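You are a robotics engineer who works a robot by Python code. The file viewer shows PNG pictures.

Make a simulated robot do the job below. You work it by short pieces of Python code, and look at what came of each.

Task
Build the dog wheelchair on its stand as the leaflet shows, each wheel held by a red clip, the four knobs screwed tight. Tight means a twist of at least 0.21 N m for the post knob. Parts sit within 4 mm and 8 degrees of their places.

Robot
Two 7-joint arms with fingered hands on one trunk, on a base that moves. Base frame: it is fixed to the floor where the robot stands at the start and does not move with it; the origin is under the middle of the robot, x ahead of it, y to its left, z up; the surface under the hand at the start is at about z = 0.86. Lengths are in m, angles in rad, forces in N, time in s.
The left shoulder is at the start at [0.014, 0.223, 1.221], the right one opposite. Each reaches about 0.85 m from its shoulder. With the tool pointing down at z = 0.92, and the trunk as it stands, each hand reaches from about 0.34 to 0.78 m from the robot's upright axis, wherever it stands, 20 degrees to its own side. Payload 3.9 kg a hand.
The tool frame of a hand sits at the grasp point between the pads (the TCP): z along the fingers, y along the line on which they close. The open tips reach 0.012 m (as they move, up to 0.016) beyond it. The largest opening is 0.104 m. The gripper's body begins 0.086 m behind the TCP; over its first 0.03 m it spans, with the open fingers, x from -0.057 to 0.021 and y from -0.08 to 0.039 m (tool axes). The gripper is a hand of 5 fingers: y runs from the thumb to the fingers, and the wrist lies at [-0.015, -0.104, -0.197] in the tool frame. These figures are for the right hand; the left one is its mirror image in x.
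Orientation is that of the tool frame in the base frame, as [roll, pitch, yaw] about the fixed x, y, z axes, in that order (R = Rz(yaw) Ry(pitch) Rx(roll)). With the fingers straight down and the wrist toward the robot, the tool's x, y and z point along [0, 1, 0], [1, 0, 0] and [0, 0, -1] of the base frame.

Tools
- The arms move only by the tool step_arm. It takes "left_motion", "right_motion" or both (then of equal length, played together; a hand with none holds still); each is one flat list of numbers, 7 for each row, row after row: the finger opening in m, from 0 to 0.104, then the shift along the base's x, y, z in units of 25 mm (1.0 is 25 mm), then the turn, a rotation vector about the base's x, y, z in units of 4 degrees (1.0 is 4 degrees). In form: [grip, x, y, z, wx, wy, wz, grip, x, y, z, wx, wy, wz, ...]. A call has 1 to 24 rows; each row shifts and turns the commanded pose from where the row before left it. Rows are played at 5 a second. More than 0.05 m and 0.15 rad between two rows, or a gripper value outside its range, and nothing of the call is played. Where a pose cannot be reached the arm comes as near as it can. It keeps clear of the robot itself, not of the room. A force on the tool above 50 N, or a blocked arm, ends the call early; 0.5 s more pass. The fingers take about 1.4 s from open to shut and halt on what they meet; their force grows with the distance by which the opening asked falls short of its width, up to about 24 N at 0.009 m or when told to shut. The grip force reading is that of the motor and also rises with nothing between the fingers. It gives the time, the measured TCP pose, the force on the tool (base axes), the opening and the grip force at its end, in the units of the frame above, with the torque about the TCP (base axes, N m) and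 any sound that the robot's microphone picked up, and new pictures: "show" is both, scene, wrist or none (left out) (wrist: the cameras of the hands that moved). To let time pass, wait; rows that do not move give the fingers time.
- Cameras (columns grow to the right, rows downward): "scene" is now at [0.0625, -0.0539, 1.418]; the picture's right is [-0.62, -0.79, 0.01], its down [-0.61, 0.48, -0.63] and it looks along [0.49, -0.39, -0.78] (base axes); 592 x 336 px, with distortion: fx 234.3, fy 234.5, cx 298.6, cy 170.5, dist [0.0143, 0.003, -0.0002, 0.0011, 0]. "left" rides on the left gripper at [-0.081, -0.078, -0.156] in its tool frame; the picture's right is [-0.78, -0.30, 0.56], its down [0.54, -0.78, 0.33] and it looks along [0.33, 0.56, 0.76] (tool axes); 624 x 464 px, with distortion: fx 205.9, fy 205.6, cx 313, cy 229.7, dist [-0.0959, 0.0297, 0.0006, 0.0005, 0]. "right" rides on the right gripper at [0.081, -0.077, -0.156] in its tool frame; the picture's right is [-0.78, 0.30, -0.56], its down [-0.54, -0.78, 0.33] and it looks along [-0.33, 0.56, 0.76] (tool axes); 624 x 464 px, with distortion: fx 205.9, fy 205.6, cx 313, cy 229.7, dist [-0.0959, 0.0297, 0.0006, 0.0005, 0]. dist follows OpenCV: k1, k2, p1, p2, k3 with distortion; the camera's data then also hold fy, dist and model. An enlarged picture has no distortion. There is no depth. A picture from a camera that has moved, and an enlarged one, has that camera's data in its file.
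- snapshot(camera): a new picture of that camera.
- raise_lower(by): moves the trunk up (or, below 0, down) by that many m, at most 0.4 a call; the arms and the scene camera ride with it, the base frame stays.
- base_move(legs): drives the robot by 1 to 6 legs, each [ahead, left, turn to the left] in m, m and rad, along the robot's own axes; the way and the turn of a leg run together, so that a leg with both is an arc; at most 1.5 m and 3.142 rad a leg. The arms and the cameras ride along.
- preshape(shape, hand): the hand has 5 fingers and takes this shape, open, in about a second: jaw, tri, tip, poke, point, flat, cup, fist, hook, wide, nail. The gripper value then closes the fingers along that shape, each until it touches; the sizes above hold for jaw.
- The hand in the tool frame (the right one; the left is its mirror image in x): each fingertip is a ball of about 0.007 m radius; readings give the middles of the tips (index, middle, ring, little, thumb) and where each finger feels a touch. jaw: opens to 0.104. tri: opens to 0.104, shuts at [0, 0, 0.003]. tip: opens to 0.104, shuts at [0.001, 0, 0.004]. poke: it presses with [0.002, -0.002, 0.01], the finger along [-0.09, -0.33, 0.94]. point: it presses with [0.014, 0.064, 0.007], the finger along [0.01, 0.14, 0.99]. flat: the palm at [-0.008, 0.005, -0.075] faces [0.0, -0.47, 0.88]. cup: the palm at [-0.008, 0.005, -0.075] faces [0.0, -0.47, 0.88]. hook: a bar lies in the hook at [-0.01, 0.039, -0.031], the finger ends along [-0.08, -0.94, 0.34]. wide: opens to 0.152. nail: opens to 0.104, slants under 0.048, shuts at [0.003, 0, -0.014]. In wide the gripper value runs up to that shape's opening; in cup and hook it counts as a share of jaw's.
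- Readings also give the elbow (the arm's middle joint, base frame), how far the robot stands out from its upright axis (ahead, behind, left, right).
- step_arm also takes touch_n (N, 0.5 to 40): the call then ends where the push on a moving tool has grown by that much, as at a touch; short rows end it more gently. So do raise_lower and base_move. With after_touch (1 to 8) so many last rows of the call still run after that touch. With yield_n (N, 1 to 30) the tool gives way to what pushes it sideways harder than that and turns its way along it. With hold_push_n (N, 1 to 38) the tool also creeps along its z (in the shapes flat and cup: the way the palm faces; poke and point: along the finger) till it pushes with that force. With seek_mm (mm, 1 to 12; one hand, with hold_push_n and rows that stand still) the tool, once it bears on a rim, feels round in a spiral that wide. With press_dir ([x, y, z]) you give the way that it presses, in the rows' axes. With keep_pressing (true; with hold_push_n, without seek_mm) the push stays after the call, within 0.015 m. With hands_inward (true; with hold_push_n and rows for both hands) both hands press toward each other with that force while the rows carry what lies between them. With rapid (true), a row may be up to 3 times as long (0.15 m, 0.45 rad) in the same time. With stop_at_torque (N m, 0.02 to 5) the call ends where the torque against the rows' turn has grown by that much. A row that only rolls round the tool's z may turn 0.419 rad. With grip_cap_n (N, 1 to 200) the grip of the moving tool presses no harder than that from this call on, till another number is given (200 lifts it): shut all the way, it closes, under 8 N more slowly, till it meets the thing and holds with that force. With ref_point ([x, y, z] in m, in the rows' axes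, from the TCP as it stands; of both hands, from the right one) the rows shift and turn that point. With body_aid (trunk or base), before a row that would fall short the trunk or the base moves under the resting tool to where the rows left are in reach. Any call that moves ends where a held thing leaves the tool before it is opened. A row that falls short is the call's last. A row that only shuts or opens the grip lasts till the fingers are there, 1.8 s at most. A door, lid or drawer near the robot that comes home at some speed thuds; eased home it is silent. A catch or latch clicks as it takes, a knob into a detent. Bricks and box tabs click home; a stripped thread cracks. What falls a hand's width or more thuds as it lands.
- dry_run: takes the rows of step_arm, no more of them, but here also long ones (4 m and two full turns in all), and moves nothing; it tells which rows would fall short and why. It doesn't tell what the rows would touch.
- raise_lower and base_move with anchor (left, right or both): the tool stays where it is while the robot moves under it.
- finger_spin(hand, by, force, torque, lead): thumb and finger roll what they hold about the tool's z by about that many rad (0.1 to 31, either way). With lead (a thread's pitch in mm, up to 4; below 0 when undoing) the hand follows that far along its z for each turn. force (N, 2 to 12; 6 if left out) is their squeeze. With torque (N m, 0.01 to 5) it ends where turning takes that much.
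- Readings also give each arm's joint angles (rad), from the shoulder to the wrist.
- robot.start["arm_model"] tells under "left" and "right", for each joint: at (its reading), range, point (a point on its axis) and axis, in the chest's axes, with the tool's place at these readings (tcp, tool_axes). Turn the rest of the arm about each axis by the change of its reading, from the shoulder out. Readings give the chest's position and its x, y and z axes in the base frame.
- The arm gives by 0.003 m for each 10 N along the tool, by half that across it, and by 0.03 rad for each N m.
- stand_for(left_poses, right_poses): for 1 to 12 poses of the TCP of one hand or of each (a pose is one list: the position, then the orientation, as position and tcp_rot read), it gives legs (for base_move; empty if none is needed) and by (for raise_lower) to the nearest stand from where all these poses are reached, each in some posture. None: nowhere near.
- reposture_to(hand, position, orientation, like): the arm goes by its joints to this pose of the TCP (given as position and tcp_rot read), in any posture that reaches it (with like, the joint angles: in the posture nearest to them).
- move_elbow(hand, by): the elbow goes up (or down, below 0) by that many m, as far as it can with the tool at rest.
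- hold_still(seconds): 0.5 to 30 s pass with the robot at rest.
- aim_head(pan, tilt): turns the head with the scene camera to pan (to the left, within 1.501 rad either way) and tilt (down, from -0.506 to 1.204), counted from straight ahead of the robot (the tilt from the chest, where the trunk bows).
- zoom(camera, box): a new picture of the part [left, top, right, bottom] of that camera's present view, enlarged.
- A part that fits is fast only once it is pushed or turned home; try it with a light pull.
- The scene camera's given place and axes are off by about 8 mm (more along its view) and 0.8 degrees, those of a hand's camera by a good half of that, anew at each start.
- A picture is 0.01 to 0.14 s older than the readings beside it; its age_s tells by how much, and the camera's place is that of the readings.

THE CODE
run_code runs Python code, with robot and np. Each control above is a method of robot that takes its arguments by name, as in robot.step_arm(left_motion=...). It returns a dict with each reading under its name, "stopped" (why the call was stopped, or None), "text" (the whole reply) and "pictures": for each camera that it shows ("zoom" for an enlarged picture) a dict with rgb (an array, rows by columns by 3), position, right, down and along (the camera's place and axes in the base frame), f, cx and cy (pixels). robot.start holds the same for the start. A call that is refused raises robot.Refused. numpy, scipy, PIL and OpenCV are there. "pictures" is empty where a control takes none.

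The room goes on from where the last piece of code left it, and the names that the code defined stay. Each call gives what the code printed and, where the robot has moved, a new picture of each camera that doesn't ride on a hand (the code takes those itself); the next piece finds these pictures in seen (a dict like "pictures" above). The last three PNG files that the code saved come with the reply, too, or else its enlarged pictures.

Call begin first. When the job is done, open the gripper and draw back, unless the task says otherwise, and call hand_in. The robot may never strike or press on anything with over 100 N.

Request:
begin()

```text
The code runs in /workdir/runs/start0.
clock: 0.0
left_position: [0.4369, -0.0139, 1.1731]
left_tcp_rot: [-3.138, -0.001, 1.572]
left_force: [-0.8, 0.8, -0.8]
left_ft_torque: [0.01, 0.0, 0.01]
left_finger_gap: 0.1035
left_grasp_force: 0.0
left_shape: jaw
left_fingertips: [[-0.0063, 0.0577, 0.0024], [0.0107, 0.0587, 0.0037], [0.0282, 0.0602, -0.0006], [0.0425, 0.0563, -0.0194], [-0.0004, -0.0589, 0.0019]]
left_joint angles: [1.847, 0.295, -1.367, 1.836, 1.236, -1.744, 1.477]
left_elbow: [0.3206, 0.2985, 1.3048]
right_position: [0.3269, -0.3504, 1.1743]
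right_tcp_rot: [-3.141, -0.001, 1.57]
right_force: [0.0, -0.3, 0.3]
right_ft_torque: [0.03, -0.02, 0.0]
right_finger_gap: 0.1035
right_grasp_force: 0.1
right_shape: jaw
right_fingertips: [[0.0051, 0.0582, 0.003], [-0.0106, 0.0595, 0.0044], [-0.0282, 0.0594, 0.0007], [-0.0432, 0.0571, -0.0192], [0.0004, -0.0592, 0.0016]]
right_joint angles: [0.654, 1.522, 0.019, 2.306, 1.545, -1.616, 0.733]
right_elbow: [0.0402, -0.55, 1.2201]
trunk travel left (down, up): [-0.335, 0.057]
robot x, y, heading: [0.0008, 0.0004, 0.001]
stands out: [0.512, 0.345, 0.358, 0.622]
chest position: [-0.025, -0.002, 1.2198]
chest axes: [[0.9999, 0.0, -0.0134], [0.0, 1.0, 0.0018], [0.0134, -0.0018, 0.9999]]
head pan, tilt: [-0.665, 0.878]
at 0 s; pictures: scene
```

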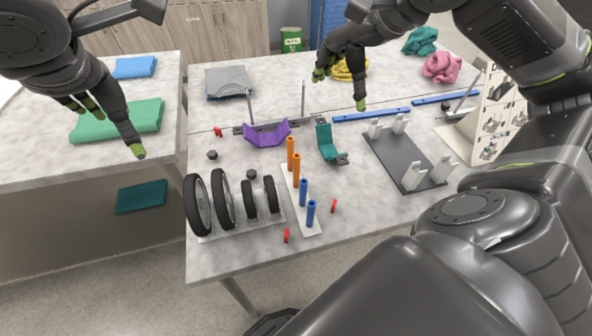

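```python
print(robot.start.keys())
print(robot.start['arm_model'])
from PIL import Image
r=robot.zoom(camera='scene',box=[420,40,560,190])
print(r['text'])
r=robot.zoom(camera='scene',box=[170,120,370,260])
r=robot.zoom(camera='scene',box=[190,60,370,180])
```

```text
dict_keys(['stopped', 'text', 'clock', 'left_position', 'left_tcp_rot', 'left_force', 'left_ft_torque', 'left_finger_gap', 'left_grasp_force', 'left_shape', 'left_fingertips', 'left_joint angles', 'left_elbow', 'right_position', 'right_tcp_rot', 'right_force', 'right_ft_torque', 'right_finger_gap', 'right_grasp_force', 'right_shape', 'right_fingertips', 'right_joint angles', 'right_elbow', 'trunk travel left (down, up)', 'robot x, y, heading', 'stands out', 'chest position', 'chest axes', 'head pan, tilt', 'pictures', 'arm_model'])
{'left': {'at': [1.84569, 0.29479, -1.36659, 1.83678, 1.23587, -1.74411, 1.47672], 'range': [[-1.15192, 2.96706], [-0.40143, 2.56563], [-2.56563, 2.56563], [0.03491, 2.51327], [-2.86234, 2.86234], [-2.00713, 2.00713], [-3.00197, 3.00197]], 'point': [[0.0395, 0.1557, 0.0003], [0.0395, 0.2252, 0.0002], [0.13, 0.2538, 0.0257], [0.3455, 0.3018, 0.0907], [0.3614, 0.2077, 0.1162], [0.355, 0.0061, 0.1565], [0.3887, 0.006, 0.113]], 'axis': [[0.0, -1.0, 0.0018], [-0.2719, 0.0017, 0.9623], [-0.9208, -0.291, -0.2596], [0.3229, -0.1957, -0.926], [0.0312, 0.9801, -0.1962], [-0.7872, -0.0969, -0.609], [-0.612, 0.0018, 0.7908]], 'slides': [False, False, False, False, False, False, False], 'tcp': [0.462, -0.0094, -0.0393], 'tool_axes': [[-0.0013, 1.0, -0.0033], [0.9999, 0.0014, 0.0129], [0.0129, -0.0033, -0.9999]]}, 'right': {'at': [0.6545, 1.52123, 0.01955, 2.30488, 1.54374, -1.61565, 0.73251], 'range': [[-1.15192, 2.96706], [-0.40143, 2.56563], [-2.56563, 2.56563], [0.03491, 2.51327], [-2.86234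, 2.86234], [-2.00713, 2.00713], [-3.00197, 3.00197]], 'point': [[0.0395, -0.1514, 0.0009], [0.0395, -0.2209, 0.001], [0.0424, -0.319, -0.0027], [0.065, -0.5481, 0.0012], [0.13, -0.4982, 0.0563], [0.2451, -0.3605, 0.1568], [0.2788, -0.3607, 0.1133]], 'axis': [[0.0, -1.0, 0.0018], [-0.7931, -0.0011, -0.6091], [0.0302, -0.9988, -0.0375], [-0.6238, -0.0481, 0.7801], [0.5596, 0.6693, 0.4888], [0.5286, -0.7425, 0.4114], [0.6125, -0.0019, -0.7904]], 'slides': [False, False, False, False, False, False, False], 'tcp': [0.3522, -0.346, -0.039], 'tool_axes': [[0.0, 1.0, -0.0025], [0.9999, 0.0001, 0.0135], [0.0135, -0.0025, -0.9999]]}}
2.25 times; it has an f, cx and cy of its own
at 0 s; pictures: 002_zoom.png, 003_zoom.png, 004_zoom.png
```

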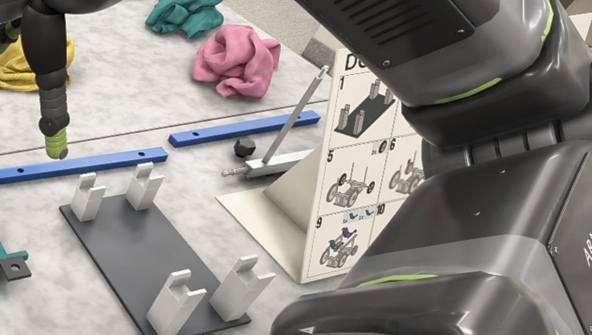

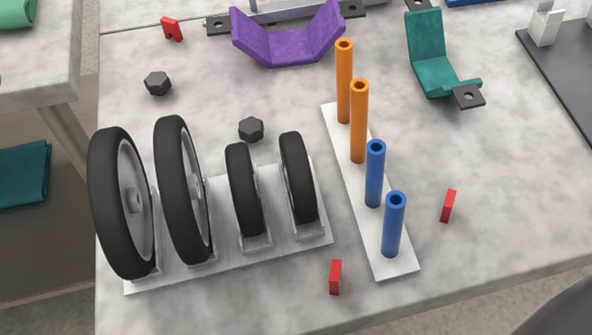

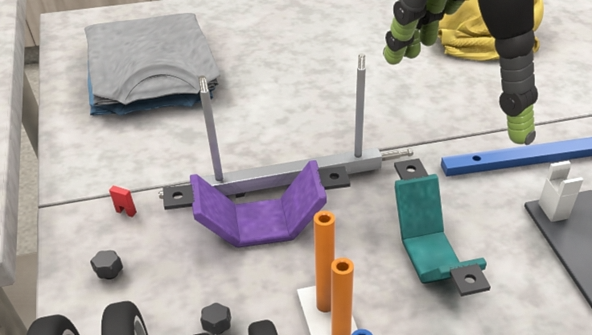

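```python
import numpy as np, cv2
from PIL import Image
from scipy.spatial.transform import Rotation as Rot
def sv(p,name,scale=1):
    im=Image.fromarray(p['rgb'] if isinstance(p,dict) else p)
    if scale!=1: im=im.resize((int(im.width*scale),int(im.height*scale)),Image.LANCZOS)
    im.save(name)
r=robot.snapshot(camera='right'); print(r['text']); pr=r['pictures']['right']; print({k:v for k,v in pr.items() if k!='rgb'})
r=robot.snapshot(camera='left'); pl=r['pictures']['left']
sv(pr,'a.png',2); sv(pl,'b.png',2)
p=robot.start['pictures']['scene'];print({k:v for k,v in p.items() if k!='rgb'})
sv(p,'c.png',2.5)
```

```text
taken
{'position': array([ 0.2484, -0.2693,  1.3302]), 'right': array([ 0.2965, -0.7765,  0.5561]), 'down': array([-0.7776, -0.5343, -0.3315]), 'along': array([ 0.5545, -0.3341, -0.7622]), 'f': 205.9, 'cx': 313.0, 'cy': 229.7, 'fy': 205.6, 'dist': array([-0.0959,  0.0297,  0.0006,  0.0005,  0.    ]), 'model': 'radial', 'age_s': 0.094}
{'position': array([ 0.0625, -0.0539,  1.418 ]), 'right': array([-0.6167, -0.7872,  0.0068]), 'down': array([-0.6144,  0.4759, -0.6293]), 'along': array([ 0.4921, -0.3923, -0.7771]), 'f': 234.3, 'cx': 298.6, 'cy': 170.5, 'fy': 234.5, 'dist': array([ 0.0143,  0.003 , -0.0002,  0.0011,  0.    ]), 'model': 'radial', 'age_s': 0.096}
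at 0 s; pictures: a.png, b.png, c.png
```

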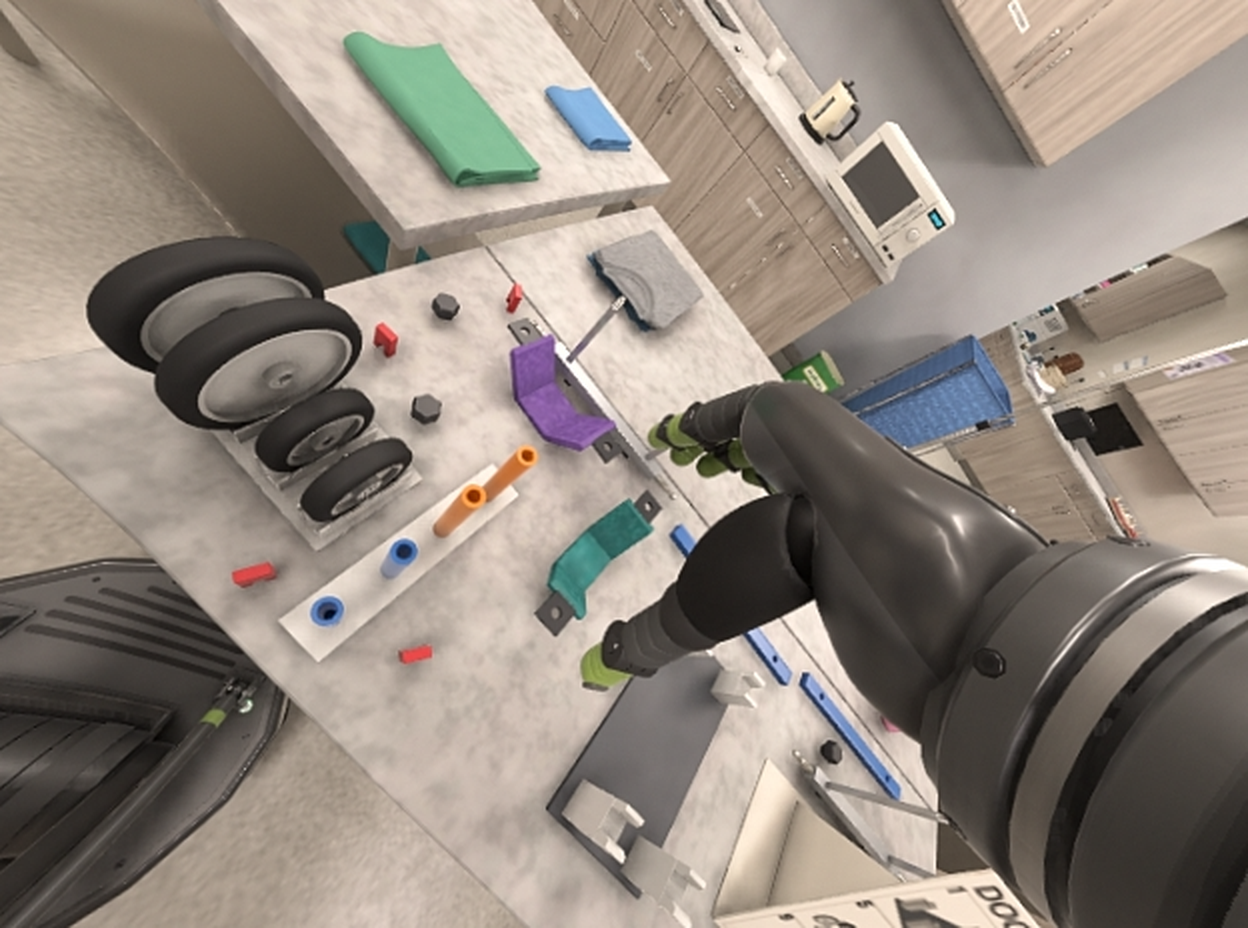

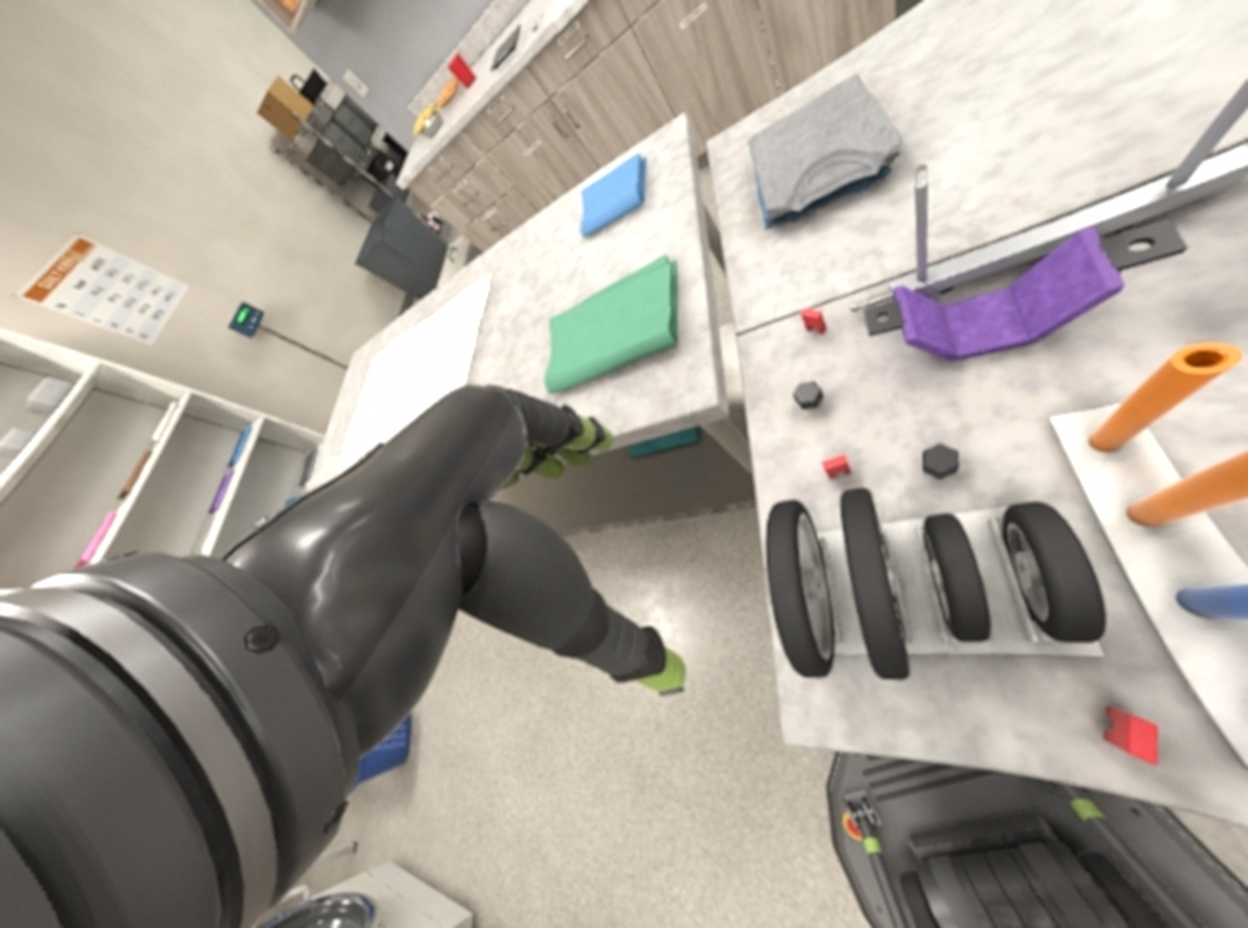

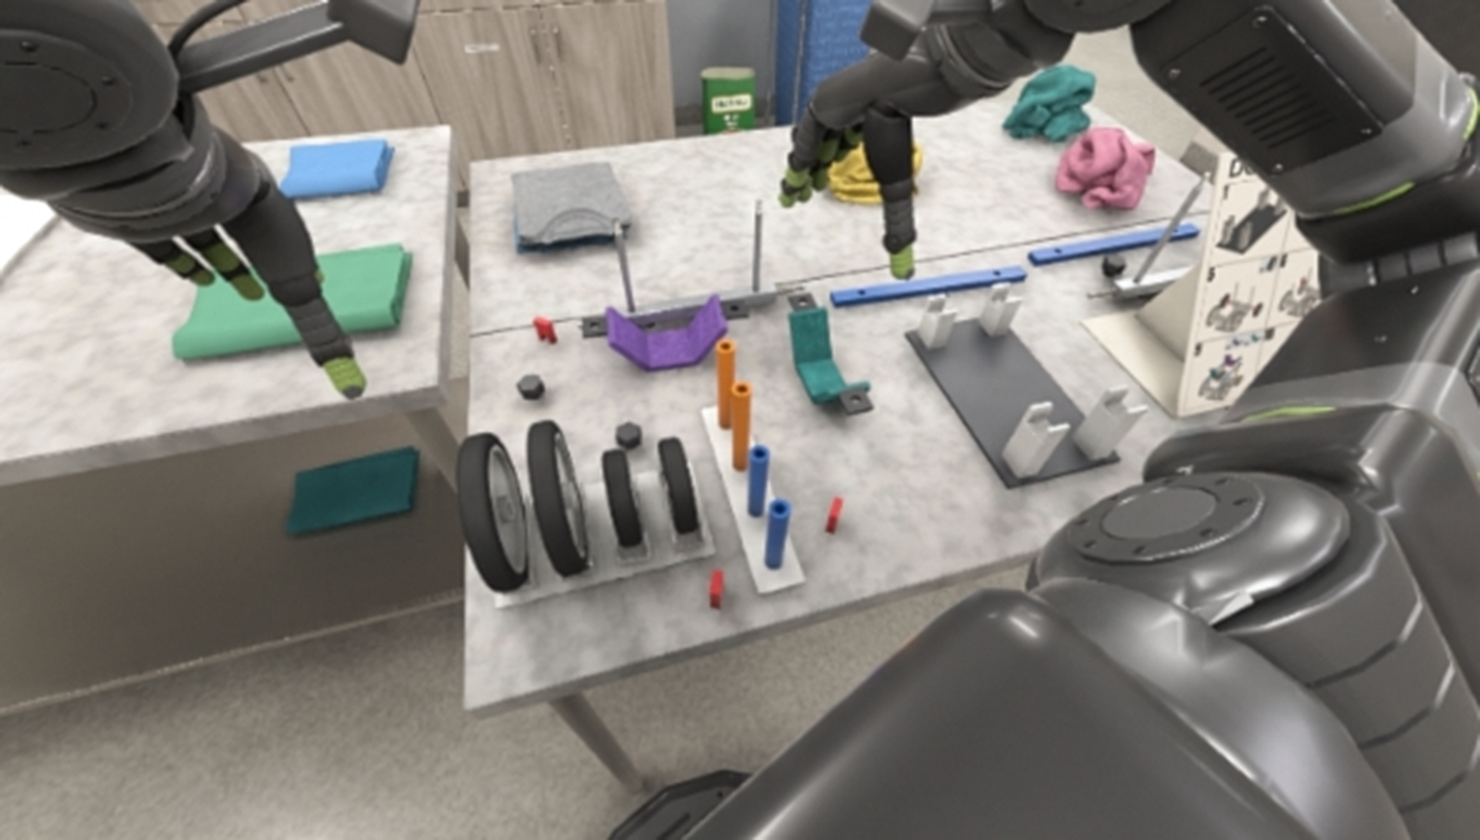

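```python
def K_of(p):
    return np.array([[p['f'],0,p['cx']],[0,p.get('fy',p['f']),p['cy']],[0,0,1.]]), np.array(p.get('dist',np.zeros(5)),float)
def Rc_of(p):
    M=np.stack([p['right'],p['down'],p['along']],1)
    U,S,Vt=np.linalg.svd(M); return U@Vt
def proj(p,P):
    P=np.atleast_2d(np.array(P,float)); K,d=K_of(p)
    Q=(P-p['position'])@Rc_of(p)
    z=np.maximum(Q[:,2],1e-6)
    x=Q[:,0]/z;y=Q[:,1]/z;r2=x*x+y*y
    k=1+d[0]*r2+d[1]*r2*r2+d[4]*r2**3
    xd=x*k+2*d[2]*x*y+d[3]*(r2+2*x*x); yd=y*k+d[2]*(r2+2*y*y)+2*d[3]*x*y
    uv=np.stack([K[0,0]*xd+K[0,2],K[1,1]*yd+K[1,2]],1)
    uv[Q[:,2]<=0.01]=-1e4
    return uv
def ray(p,u,v):
    K,d=K_of(p)
    n=cv2.undistortPointsIter(np.array([[[u,v]]],float),K,d,None,None,(3,50,1e-9))[0,0]
    w=Rc_of(p)@np.array([n[0],n[1],1.]); return w/np.linalg.norm(w)
def hit(p,u,v,z):
    w=ray(p,u,v); return p['position']+w*(z-p['position'][2])/w[2]
def tri(obs):
    A=np.zeros((3,3));b=np.zeros(3)
    for p,u,v in obs:
        w=ray(p,u,v);M=np.eye(3)-np.outer(w,w);A+=M;b+=M@p['position']
    X=np.linalg.solve(A,b)
    return X,[float(np.linalg.norm(proj(p,X)[0]-[u,v])) for p,u,v in obs]
p=robot.start['pictures']['scene']
for nm,(u,v) in dict(c1=(466,712),c2=(1030,552),c3=(471,163),st1=(1010,485),st2=(1118,458),st3=(905,337),leaf1=(1180,415),leaf2=(1083,322),seam1=(472,335),seam2=(1190,215)).items():
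    print(nm,hit(p,u/2.5,v/2.5,0.86).round(3))
def ortho(p,c,ang,w,h,res,z):
    # image up = direction ang, centre c
    fw=np.array([np.cos(ang),np.sin(ang),0]);rt=np.array([np.sin(ang),-np.cos(ang),0])
    W=int(w/res);H=int(h/res)
    uu,vv=np.meshgrid((np.arange(W)-W/2)*res,(H/2-np.arange(H))*res)
    P=np.array([c[0],c[1],z])+uu[...,None]*rt+vv[...,None]*fw
    uv=proj(p,P.reshape(-1,3)).reshape(H,W,2).astype(np.float32)
    return cv2.remap(p['rgb'],uv[...,0],uv[...,1],cv2.INTER_CUBIC)
sv(ortho(pr,(0.3,-0.5),0,1.2,1.2,0.001,0.86),'a.png')
sv(ortho(p,(0.3,-0.5),0,1.2,1.2,0.001,0.86),'b.png')
```

```text
c1 [0.314 0.056 0.86 ]
c2 [ 0.102 -0.465  0.86 ]
c3 [ 1.241 -0.318  0.86 ]
st1 [ 0.166 -0.519  0.86 ]
st2 [ 0.112 -0.65   0.86 ]
st3 [ 0.406 -0.61   0.86 ]
leaf1 [ 0.101 -0.771  0.86 ]
leaf2 [ 0.272 -0.834  0.86 ]
seam1 [ 0.778 -0.134  0.86 ]
seam2 [ 0.317 -1.224  0.86 ]
at 0 s; pictures: a.png, b.png
```

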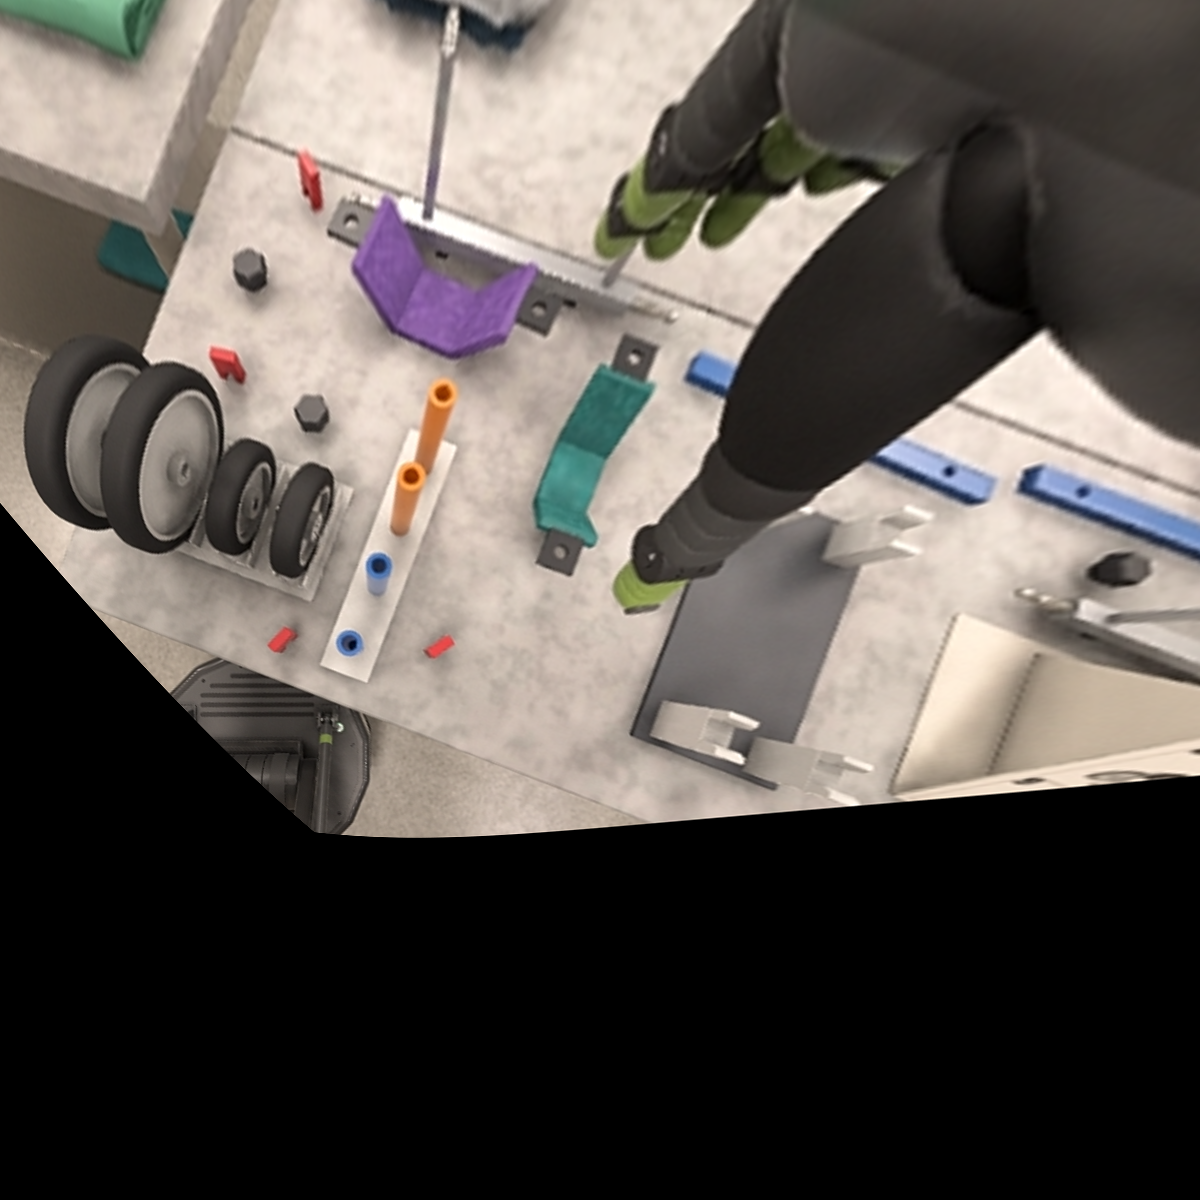

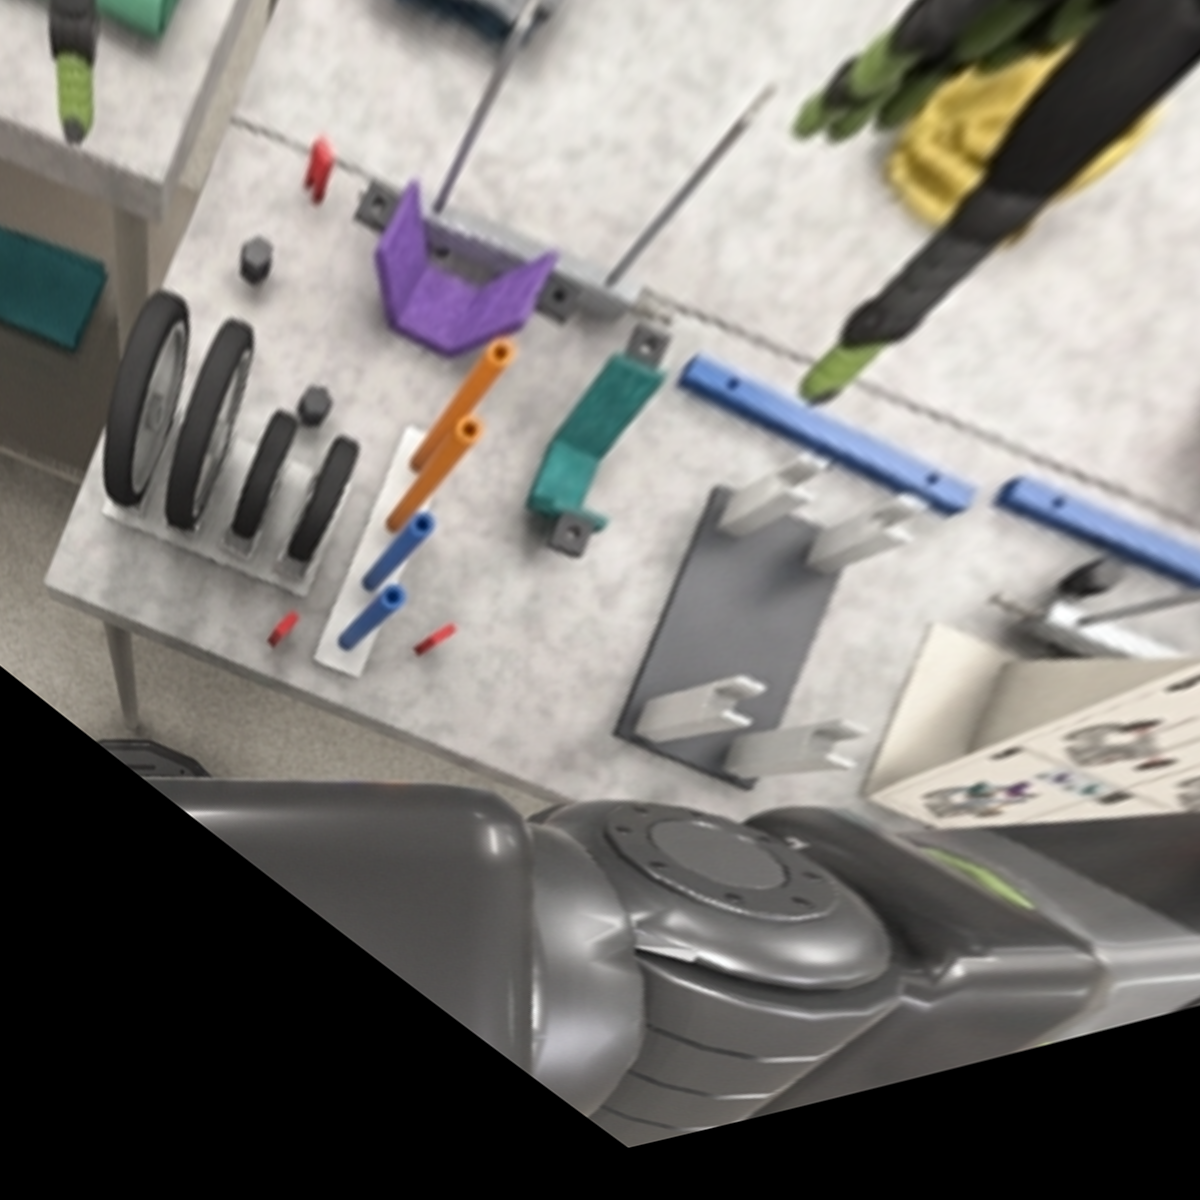

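```python
ims=[]
for pan,tilt in [(-1.5,0.5),(-1.5,1.1),(0,1.2),(1.5,0.8)]:
    r=robot.aim_head(pan=pan,tilt=tilt); ims.append(r['pictures']['scene']['rgb'])
sv(np.vstack([np.hstack(ims[:2]),np.hstack(ims[2:])]),'a.png',1.4)
print(r['text'])
```

```text
clock: 7.0
left_position: [0.4372, -0.0138, 1.1733]
left_tcp_rot: [-3.138, -0.003, 1.572]
left_force: [-0.2, -0.3, -0.8]
left_ft_torque: [0.01, 0.01, 0.0]
left_finger_gap: 0.1035
left_grasp_force: 0.0
left_shape: jaw
left_fingertips: [[-0.0063, 0.0577, 0.0024], [0.0107, 0.0587, 0.0037], [0.0282, 0.0602, -0.0006], [0.0425, 0.0563, -0.0194], [-0.0004, -0.0589, 0.0019]]
left_joint angles: [1.847, 0.295, -1.367, 1.834, 1.236, -1.744, 1.475]
left_elbow: [0.3206, 0.2985, 1.3048]
right_position: [0.3267, -0.3502, 1.1745]
right_tcp_rot: [-3.141, -0.001, 1.57]
right_force: [0.9, -1.0, 0.6]
right_ft_torque: [0.01, 0.0, 0.02]
right_finger_gap: 0.1035
right_grasp_force: 0.1
right_shape: jaw
right_fingertips: [[0.0051, 0.0582, 0.003], [-0.0106, 0.0595, 0.0044], [-0.0282, 0.0594, 0.0007], [-0.0432, 0.0571, -0.0192], [0.0004, -0.0592, 0.0016]]
right_joint angles: [0.646, 1.52, 0.03, 2.304, 1.545, -1.616, 0.733]
right_elbow: [0.0388, -0.5492, 1.2216]
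trunk travel left (down, up): [-0.335, 0.057]
robot x, y, heading: [0.0008, 0.0004, 0.001]
stands out: [0.513, 0.345, 0.358, 0.622]
chest position: [-0.0251, -0.0019, 1.2198]
chest axes: [[0.9999, 0.0, -0.0133], [0.0, 1.0, 0.0017], [0.0133, -0.0017, 0.9999]]
head pan, tilt: [1.499, 0.799]
at 7 s; pictures: scene, a.png
```

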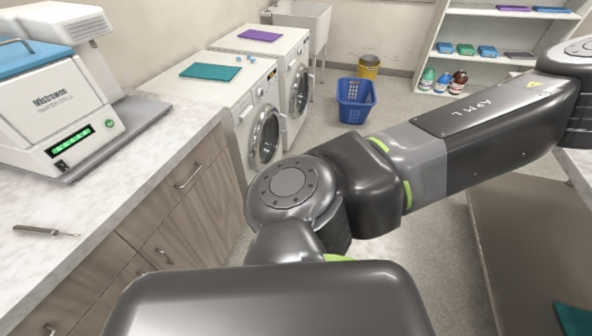

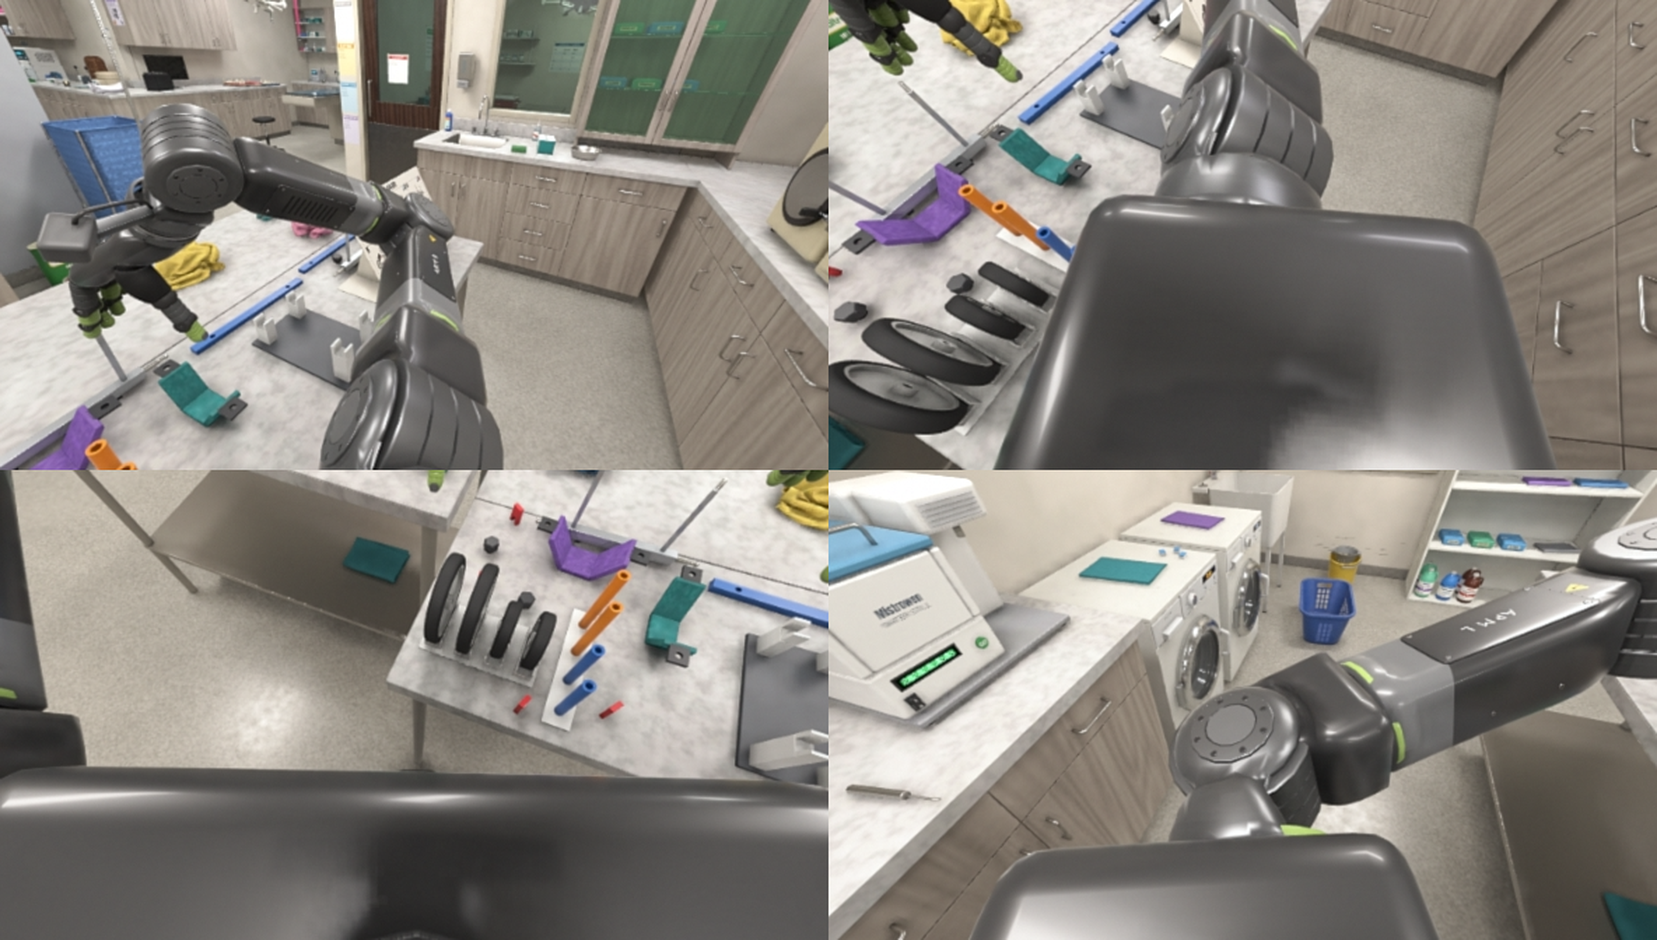

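```python
r=robot.aim_head(pan=1.5,tilt=0.8); pL=r['pictures']['scene']
for u,v in [(225,108),(0,305),(120,208)]: print('ctrL',hit(pL,u,v,0.9).round(3))
r=robot.aim_head(pan=-1.5,tilt=0.5); pR=r['pictures']['scene']
for u,v,z in [(640,297,0),(680,470,0),(697,186,0.9),(828,340,0.9),(483,241,0.86),(480,262,0)]: print('ctrR',hit(pR,u/1.4,v/1.4,z).round(3))
th=np.radians(-22.4)
RT=Rot.from_euler('z',th).as_matrix()
for u,v,z in [(640,297,0),(680,470,0),(697,186,0.9),(828,340,0.9),(483,241,0.86)]: print('T',(hit(pR,u/1.4,v/1.4,z)@RT).round(3))
for u,v in [(225,108),(0,305),(120,208)]: print('T',(hit(pL,u,v,0.9)@RT).round(3))
sv(pR,'a.png',2.5)
```

```text
ctrL [-0.253  0.992  0.9  ]
ctrL [-0.589  0.273  0.9  ]
ctrL [-0.463  0.495  0.9  ]
ctrR [-1.428 -2.044  0.   ]
ctrR [-1.013 -0.912  0.   ]
ctrR [-1.277 -1.785  0.9  ]
ctrR [-0.878 -0.725  0.9  ]
ctrR [-0.166 -1.184  0.86 ]
ctrR [-0.354 -2.392  0.   ]
T [-0.541 -2.434  0.   ]
T [-0.589 -1.229  0.   ]
T [-0.5   -2.137  0.9  ]
T [-0.536 -1.005  0.9  ]
T [ 0.298 -1.158  0.86 ]
T [-0.611  0.821  0.9  ]
T [-0.649  0.028  0.9  ]
T [-0.616  0.282  0.9  ]
at 11 s; pictures: scene, a.png
```

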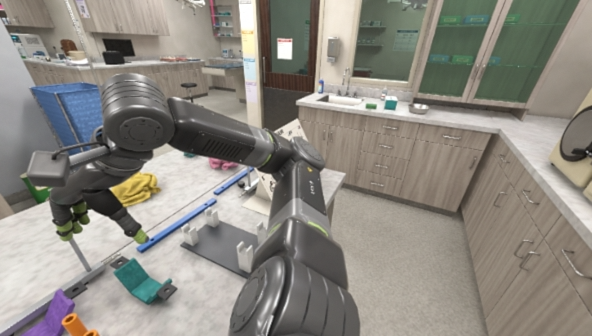

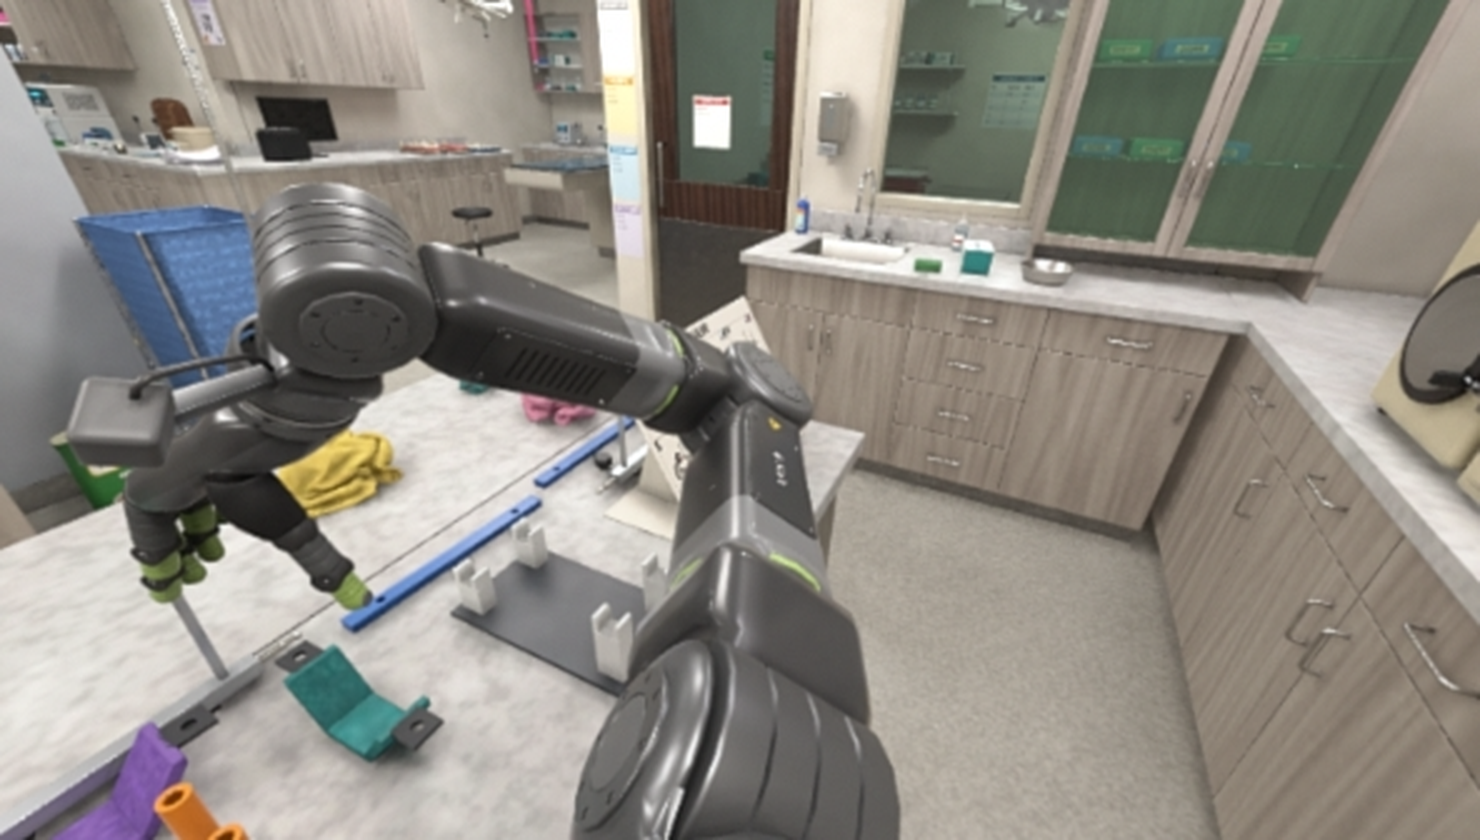

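```python
import time
S=dict(robot.start)
def upd(r):
    global S
    if 'right_position' in r: S=r
    return r
def W(p): return RT@np.array(p,float)      # table frame -> base frame
def T(p): return RT.T@np.array(p,float)
def pos(h): return T(S[h+'_position'])
def rot(h): return RT.T@Rot.from_euler('xyz',S[h+'_tcp_rot']).as_matrix()
def frc(h): return T(S[h+'_force'])
def trq(h): return T(S[h+'_ft_torque'])
def base():
    x,y,a=S['robot x, y, heading']; q=T([x,y,0]); return np.array([q[0],q[1],a-th])
def Rz(d): return Rot.from_euler('z',d,degrees=True).as_matrix()
def Ry(d): return Rot.from_euler('y',d,degrees=True).as_matrix()
def Rx(d): return Rot.from_euler('x',d,degrees=True).as_matrix()
D0=np.array([[0,1,0],[1,0,0],[0,0,-1.]]).T
def DOWN(yaw=0): return Rz(yaw)@D0
GRIP={'left':0.104,'right':0.104}
def rep(h=None):
    for k in ([h] if h else ['left','right']):
        R=rot(k)
        print(k,'p',pos(k).round(4),'y',R[:,1].round(3),'z',R[:,2].round(3),'F',frc(k).round(1),'M',trq(k).round(2),'gap',S[k+'_finger_gap'],'gf',S[k+'_grasp_force'],'el',T(S[k+'_elbow']).round(2))
    if S.get('stopped'): print('STOPPED:',S['stopped'])
    known=set(robot.start.keys())
    ex={k:v for k,v in S.items() if k not in known}
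    if ex: print(ex)
def rows_for(dp,dR,grip,step=0.03,astep=0.12,n=None):
    rv=Rot.from_matrix(dR).as_rotvec()
    if n is None: n=max(1,int(np.ceil(np.linalg.norm(dp)/step-1e-9)),int(np.ceil(np.linalg.norm(rv)/astep-1e-9)))
    return [[float(grip)]+list(map(float,W(dp)/n/0.025))+list(map(float,W(rv)/n/np.radians(4)))]*n
def play(h,rows,**kw):
    for i in range(0,len(rows),24):
        r=upd(robot.step_arm(**{h+'_motion':[x for row in rows[i:i+24] for x in row]},**kw))
        if r['stopped']: break
    return r
def dry(h,p,R,grip=None):
    rows=rows_for(np.array(p)-pos(h),R@rot(h).T,GRIP[h],n=12)
    r=robot.dry_run(**{h+'_motion':[x for row in rows for x in row]}); return r['text']
def move(h,p=None,R=None,grip=None,step=0.03,astep=0.12,**kw):
    if grip is not None: GRIP[h]=grip
    dp=np.zeros(3) if p is None else np.array(p,float)-pos(h)
    dR=np.eye(3) if R is None else R@rot(h).T
    r=play(h,rows_for(dp,dR,GRIP[h],step,astep),**kw)
    if r['stopped']: print('stopped:',r['stopped'])
    return r
def rel(h,dp=(0,0,0),dR=np.eye(3),grip=None,step=0.03,astep=0.12,**kw):
    if grip is not None: GRIP[h]=grip
    r=play(h,rows_for(np.array(dp,float),dR,GRIP[h],step,astep),**kw)
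    if r['stopped']: print('stopped:',r['stopped'])
    return r
def toT(p):
    q=dict(p)
    for k in ['position','right','down','along']: q[k]=T(p[k])
    return q
def snap(c):
    return toT(robot.snapshot(camera=c)['pictures'][c])
def zoom(c,box):
    return toT(robot.zoom(camera=c,box=[int(round(b)) for b in box])['pictures']['zoom'])
def head(pan,tilt):
    r=upd(robot.aim_head(pan=pan,tilt=tilt)); return toT(r['pictures']['scene'])
def drive(x,y,a=0,**kw):
    b=base(); d=np.array([x-b[0],y-b[1],0])@Rz(np.degrees(b[2]))
    da=np.radians(a)-b[2]
    legs=[[float(d[0]),float(d[1]),0.]] if np.hypot(d[0],d[1])>0.002 else []
    if abs(da)>0.01: legs.append([0,0,float(da)])
    r=upd(robot.base_move(legs=legs,**kw))
    print('base',base().round(3),r['stopped']); return r
upd(r)
r=drive(-0.08,0,0)
rep()
print(r['text'])
```

```text
base [-0.084 -0.001  0.006] None
left p [ 0.3545 -0.0112  1.1742] y [ 1.     0.01  -0.003] z [-0.003  0.001 -1.   ] F [0.4 0.5 0.9] M [ 0.01  0.03 -0.01] gap 0.1035 gf 0.1 el [0.24 0.3  1.31]
right p [ 0.2474 -0.3486  1.1753] y [1.    0.009 0.001] z [ 0.001  0.002 -1.   ] F [-0.7  0.1 -0.5] M [ 0.02 -0.05  0.  ] gap 0.1039 gf 0.0 el [-0.04 -0.55  1.22]
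clock: 13.3
left_position: [0.3235, -0.1454, 1.1742]
left_tcp_rot: [-3.139, -0.001, 1.19]
left_force: [0.6, 0.3, 0.9]
left_ft_torque: [0.02, 0.02, -0.01]
left_finger_gap: 0.1035
left_grasp_force: 0.1
left_shape: jaw
left_fingertips: [[-0.0063, 0.0577, 0.0024], [0.0107, 0.0587, 0.0037], [0.0282, 0.0602, -0.0006], [0.0425, 0.0563, -0.0194], [-0.0004, -0.0589, 0.0019]]
left_joint angles: [1.847, 0.295, -1.367, 1.836, 1.237, -1.745, 1.477]
left_elbow: [0.3329, 0.189, 1.3077]
right_position: [0.0959, -0.4166, 1.1753]
right_tcp_rot: [3.141, -0.002, 1.189]
right_force: [-0.6, 0.4, -0.5]
right_ft_torque: [0.0, -0.05, 0.0]
right_finger_gap: 0.1039
right_grasp_force: 0.0
right_shape: jaw
right_fingertips: [[0.0051, 0.0582, 0.003], [-0.0106, 0.0595, 0.0044], [-0.0282, 0.0594, 0.0007], [-0.0432, 0.0571, -0.0192], [0.0004, -0.0592, 0.0016]]
right_joint angles: [0.648, 1.52, 0.028, 2.306, 1.545, -1.616, 0.733]
right_elbow: [-0.2468, -0.4959, 1.2189]
trunk travel left (down, up): [-0.335, 0.057]
robot x, y, heading: [-0.0784, 0.0307, -0.385]
stands out: [0.512, 0.345, 0.358, 0.622]
chest position: [-0.1016, 0.0373, 1.2219]
chest axes: [[0.9281, -0.3722, -0.0131], [0.3723, 0.9281, 0.0017], [0.0115, -0.0064, 0.9999]]
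head pan, tilt: [-1.497, 0.501]
at 13 s; pictures: scene
```

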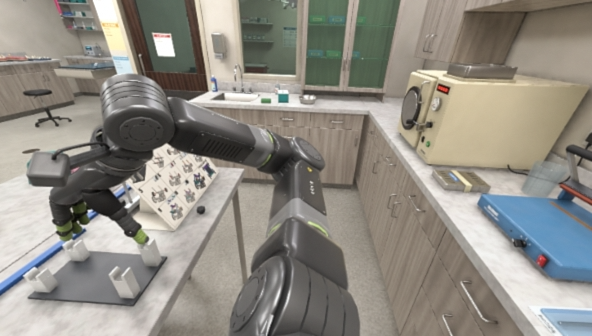

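```python
r=drive(-0.08,-0.5,0)
rep()
p=head(-0.55,0.6)
sv(p,'a.png',2.5)
```

```text
base [-0.076 -0.496  0.007] None
left p [ 0.36   -0.5049  1.1737] y [ 1.     0.01  -0.003] z [-0.003  0.001 -1.   ] F [ 0.  -0.1  0. ] M [ 0.02 -0.    0.03] gap 0.1035 gf 0.0 el [ 0.24 -0.19  1.31]
right p [ 0.2533 -0.8436  1.1739] y [1.    0.008 0.001] z [ 0.001  0.004 -1.   ] F [ 1.3 -0.3 -0.3] M [-0.02  0.03  0.  ] gap 0.1039 gf 0.0 el [-0.03 -1.05  1.22]
at 19 s; pictures: scene, a.png
```

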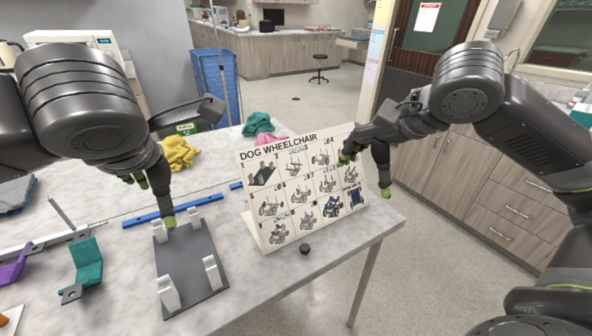

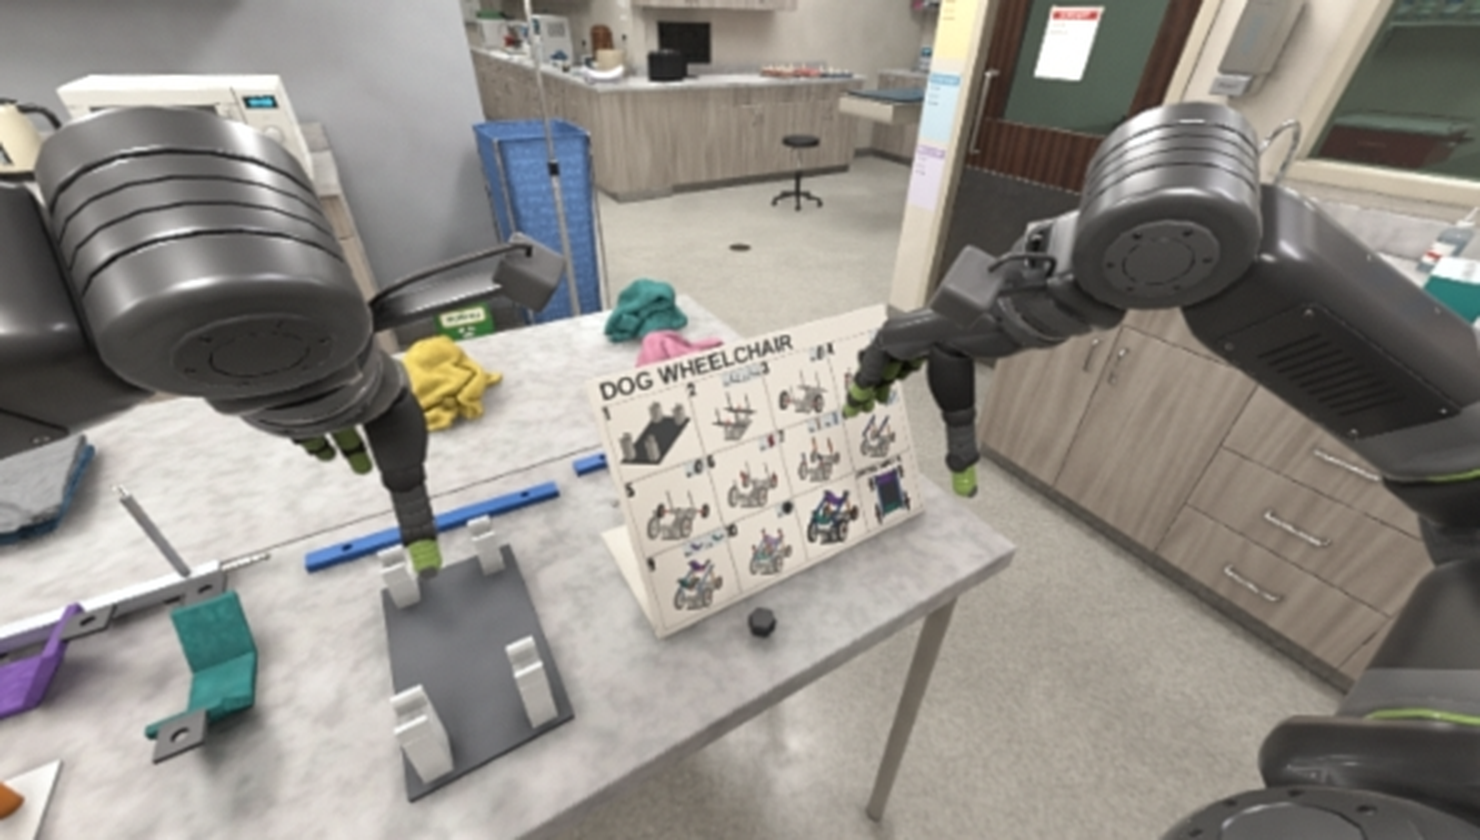

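```python
print(dry('right',[0.22,-0.98,1.2],DOWN(0)))
move('right',[0.22,-0.98,1.2],DOWN(0))
move('left',[0.30,-0.22,1.2],DOWN(0))
rep()
r=drive(-0.08,-0.80,0)
p=head(-0.1,0.65)
sv(p,'a.png',2.5)
```

```text
every row is in reach
right fingertips at the last pose, as now bent (base frame): [[-0.114, -1.007, 1.199], [-0.119, -1.023, 1.198], [-0.126, -1.039, 1.202], [-0.133, -1.052, 1.221], [-0.224, -0.968, 1.2]]
left p [ 0.2995 -0.2203  1.1995] y [1.    0.001 0.003] z [ 0.003 -0.002 -1.   ] F [-0.5 -0.4  0.2] M [ 0.   -0.01  0.04] gap 0.1035 gf 0.0 el [0.06 0.03 1.26]
right p [ 0.2182 -0.9787  1.2001] y [ 1.     0.001 -0.004] z [-0.004 -0.003 -1.   ] F [ 0.4  0.1 -0.1] M [ 0.02 -0.01  0.  ] gap 0.1039 gf 0.1 el [-0.17 -1.02  1.31]
{"left joints allow a turn about the tool's z of": [3.491, -2.443]}
base [-0.076 -0.794  0.023] None
at 28 s; pictures: scene, a.png
```

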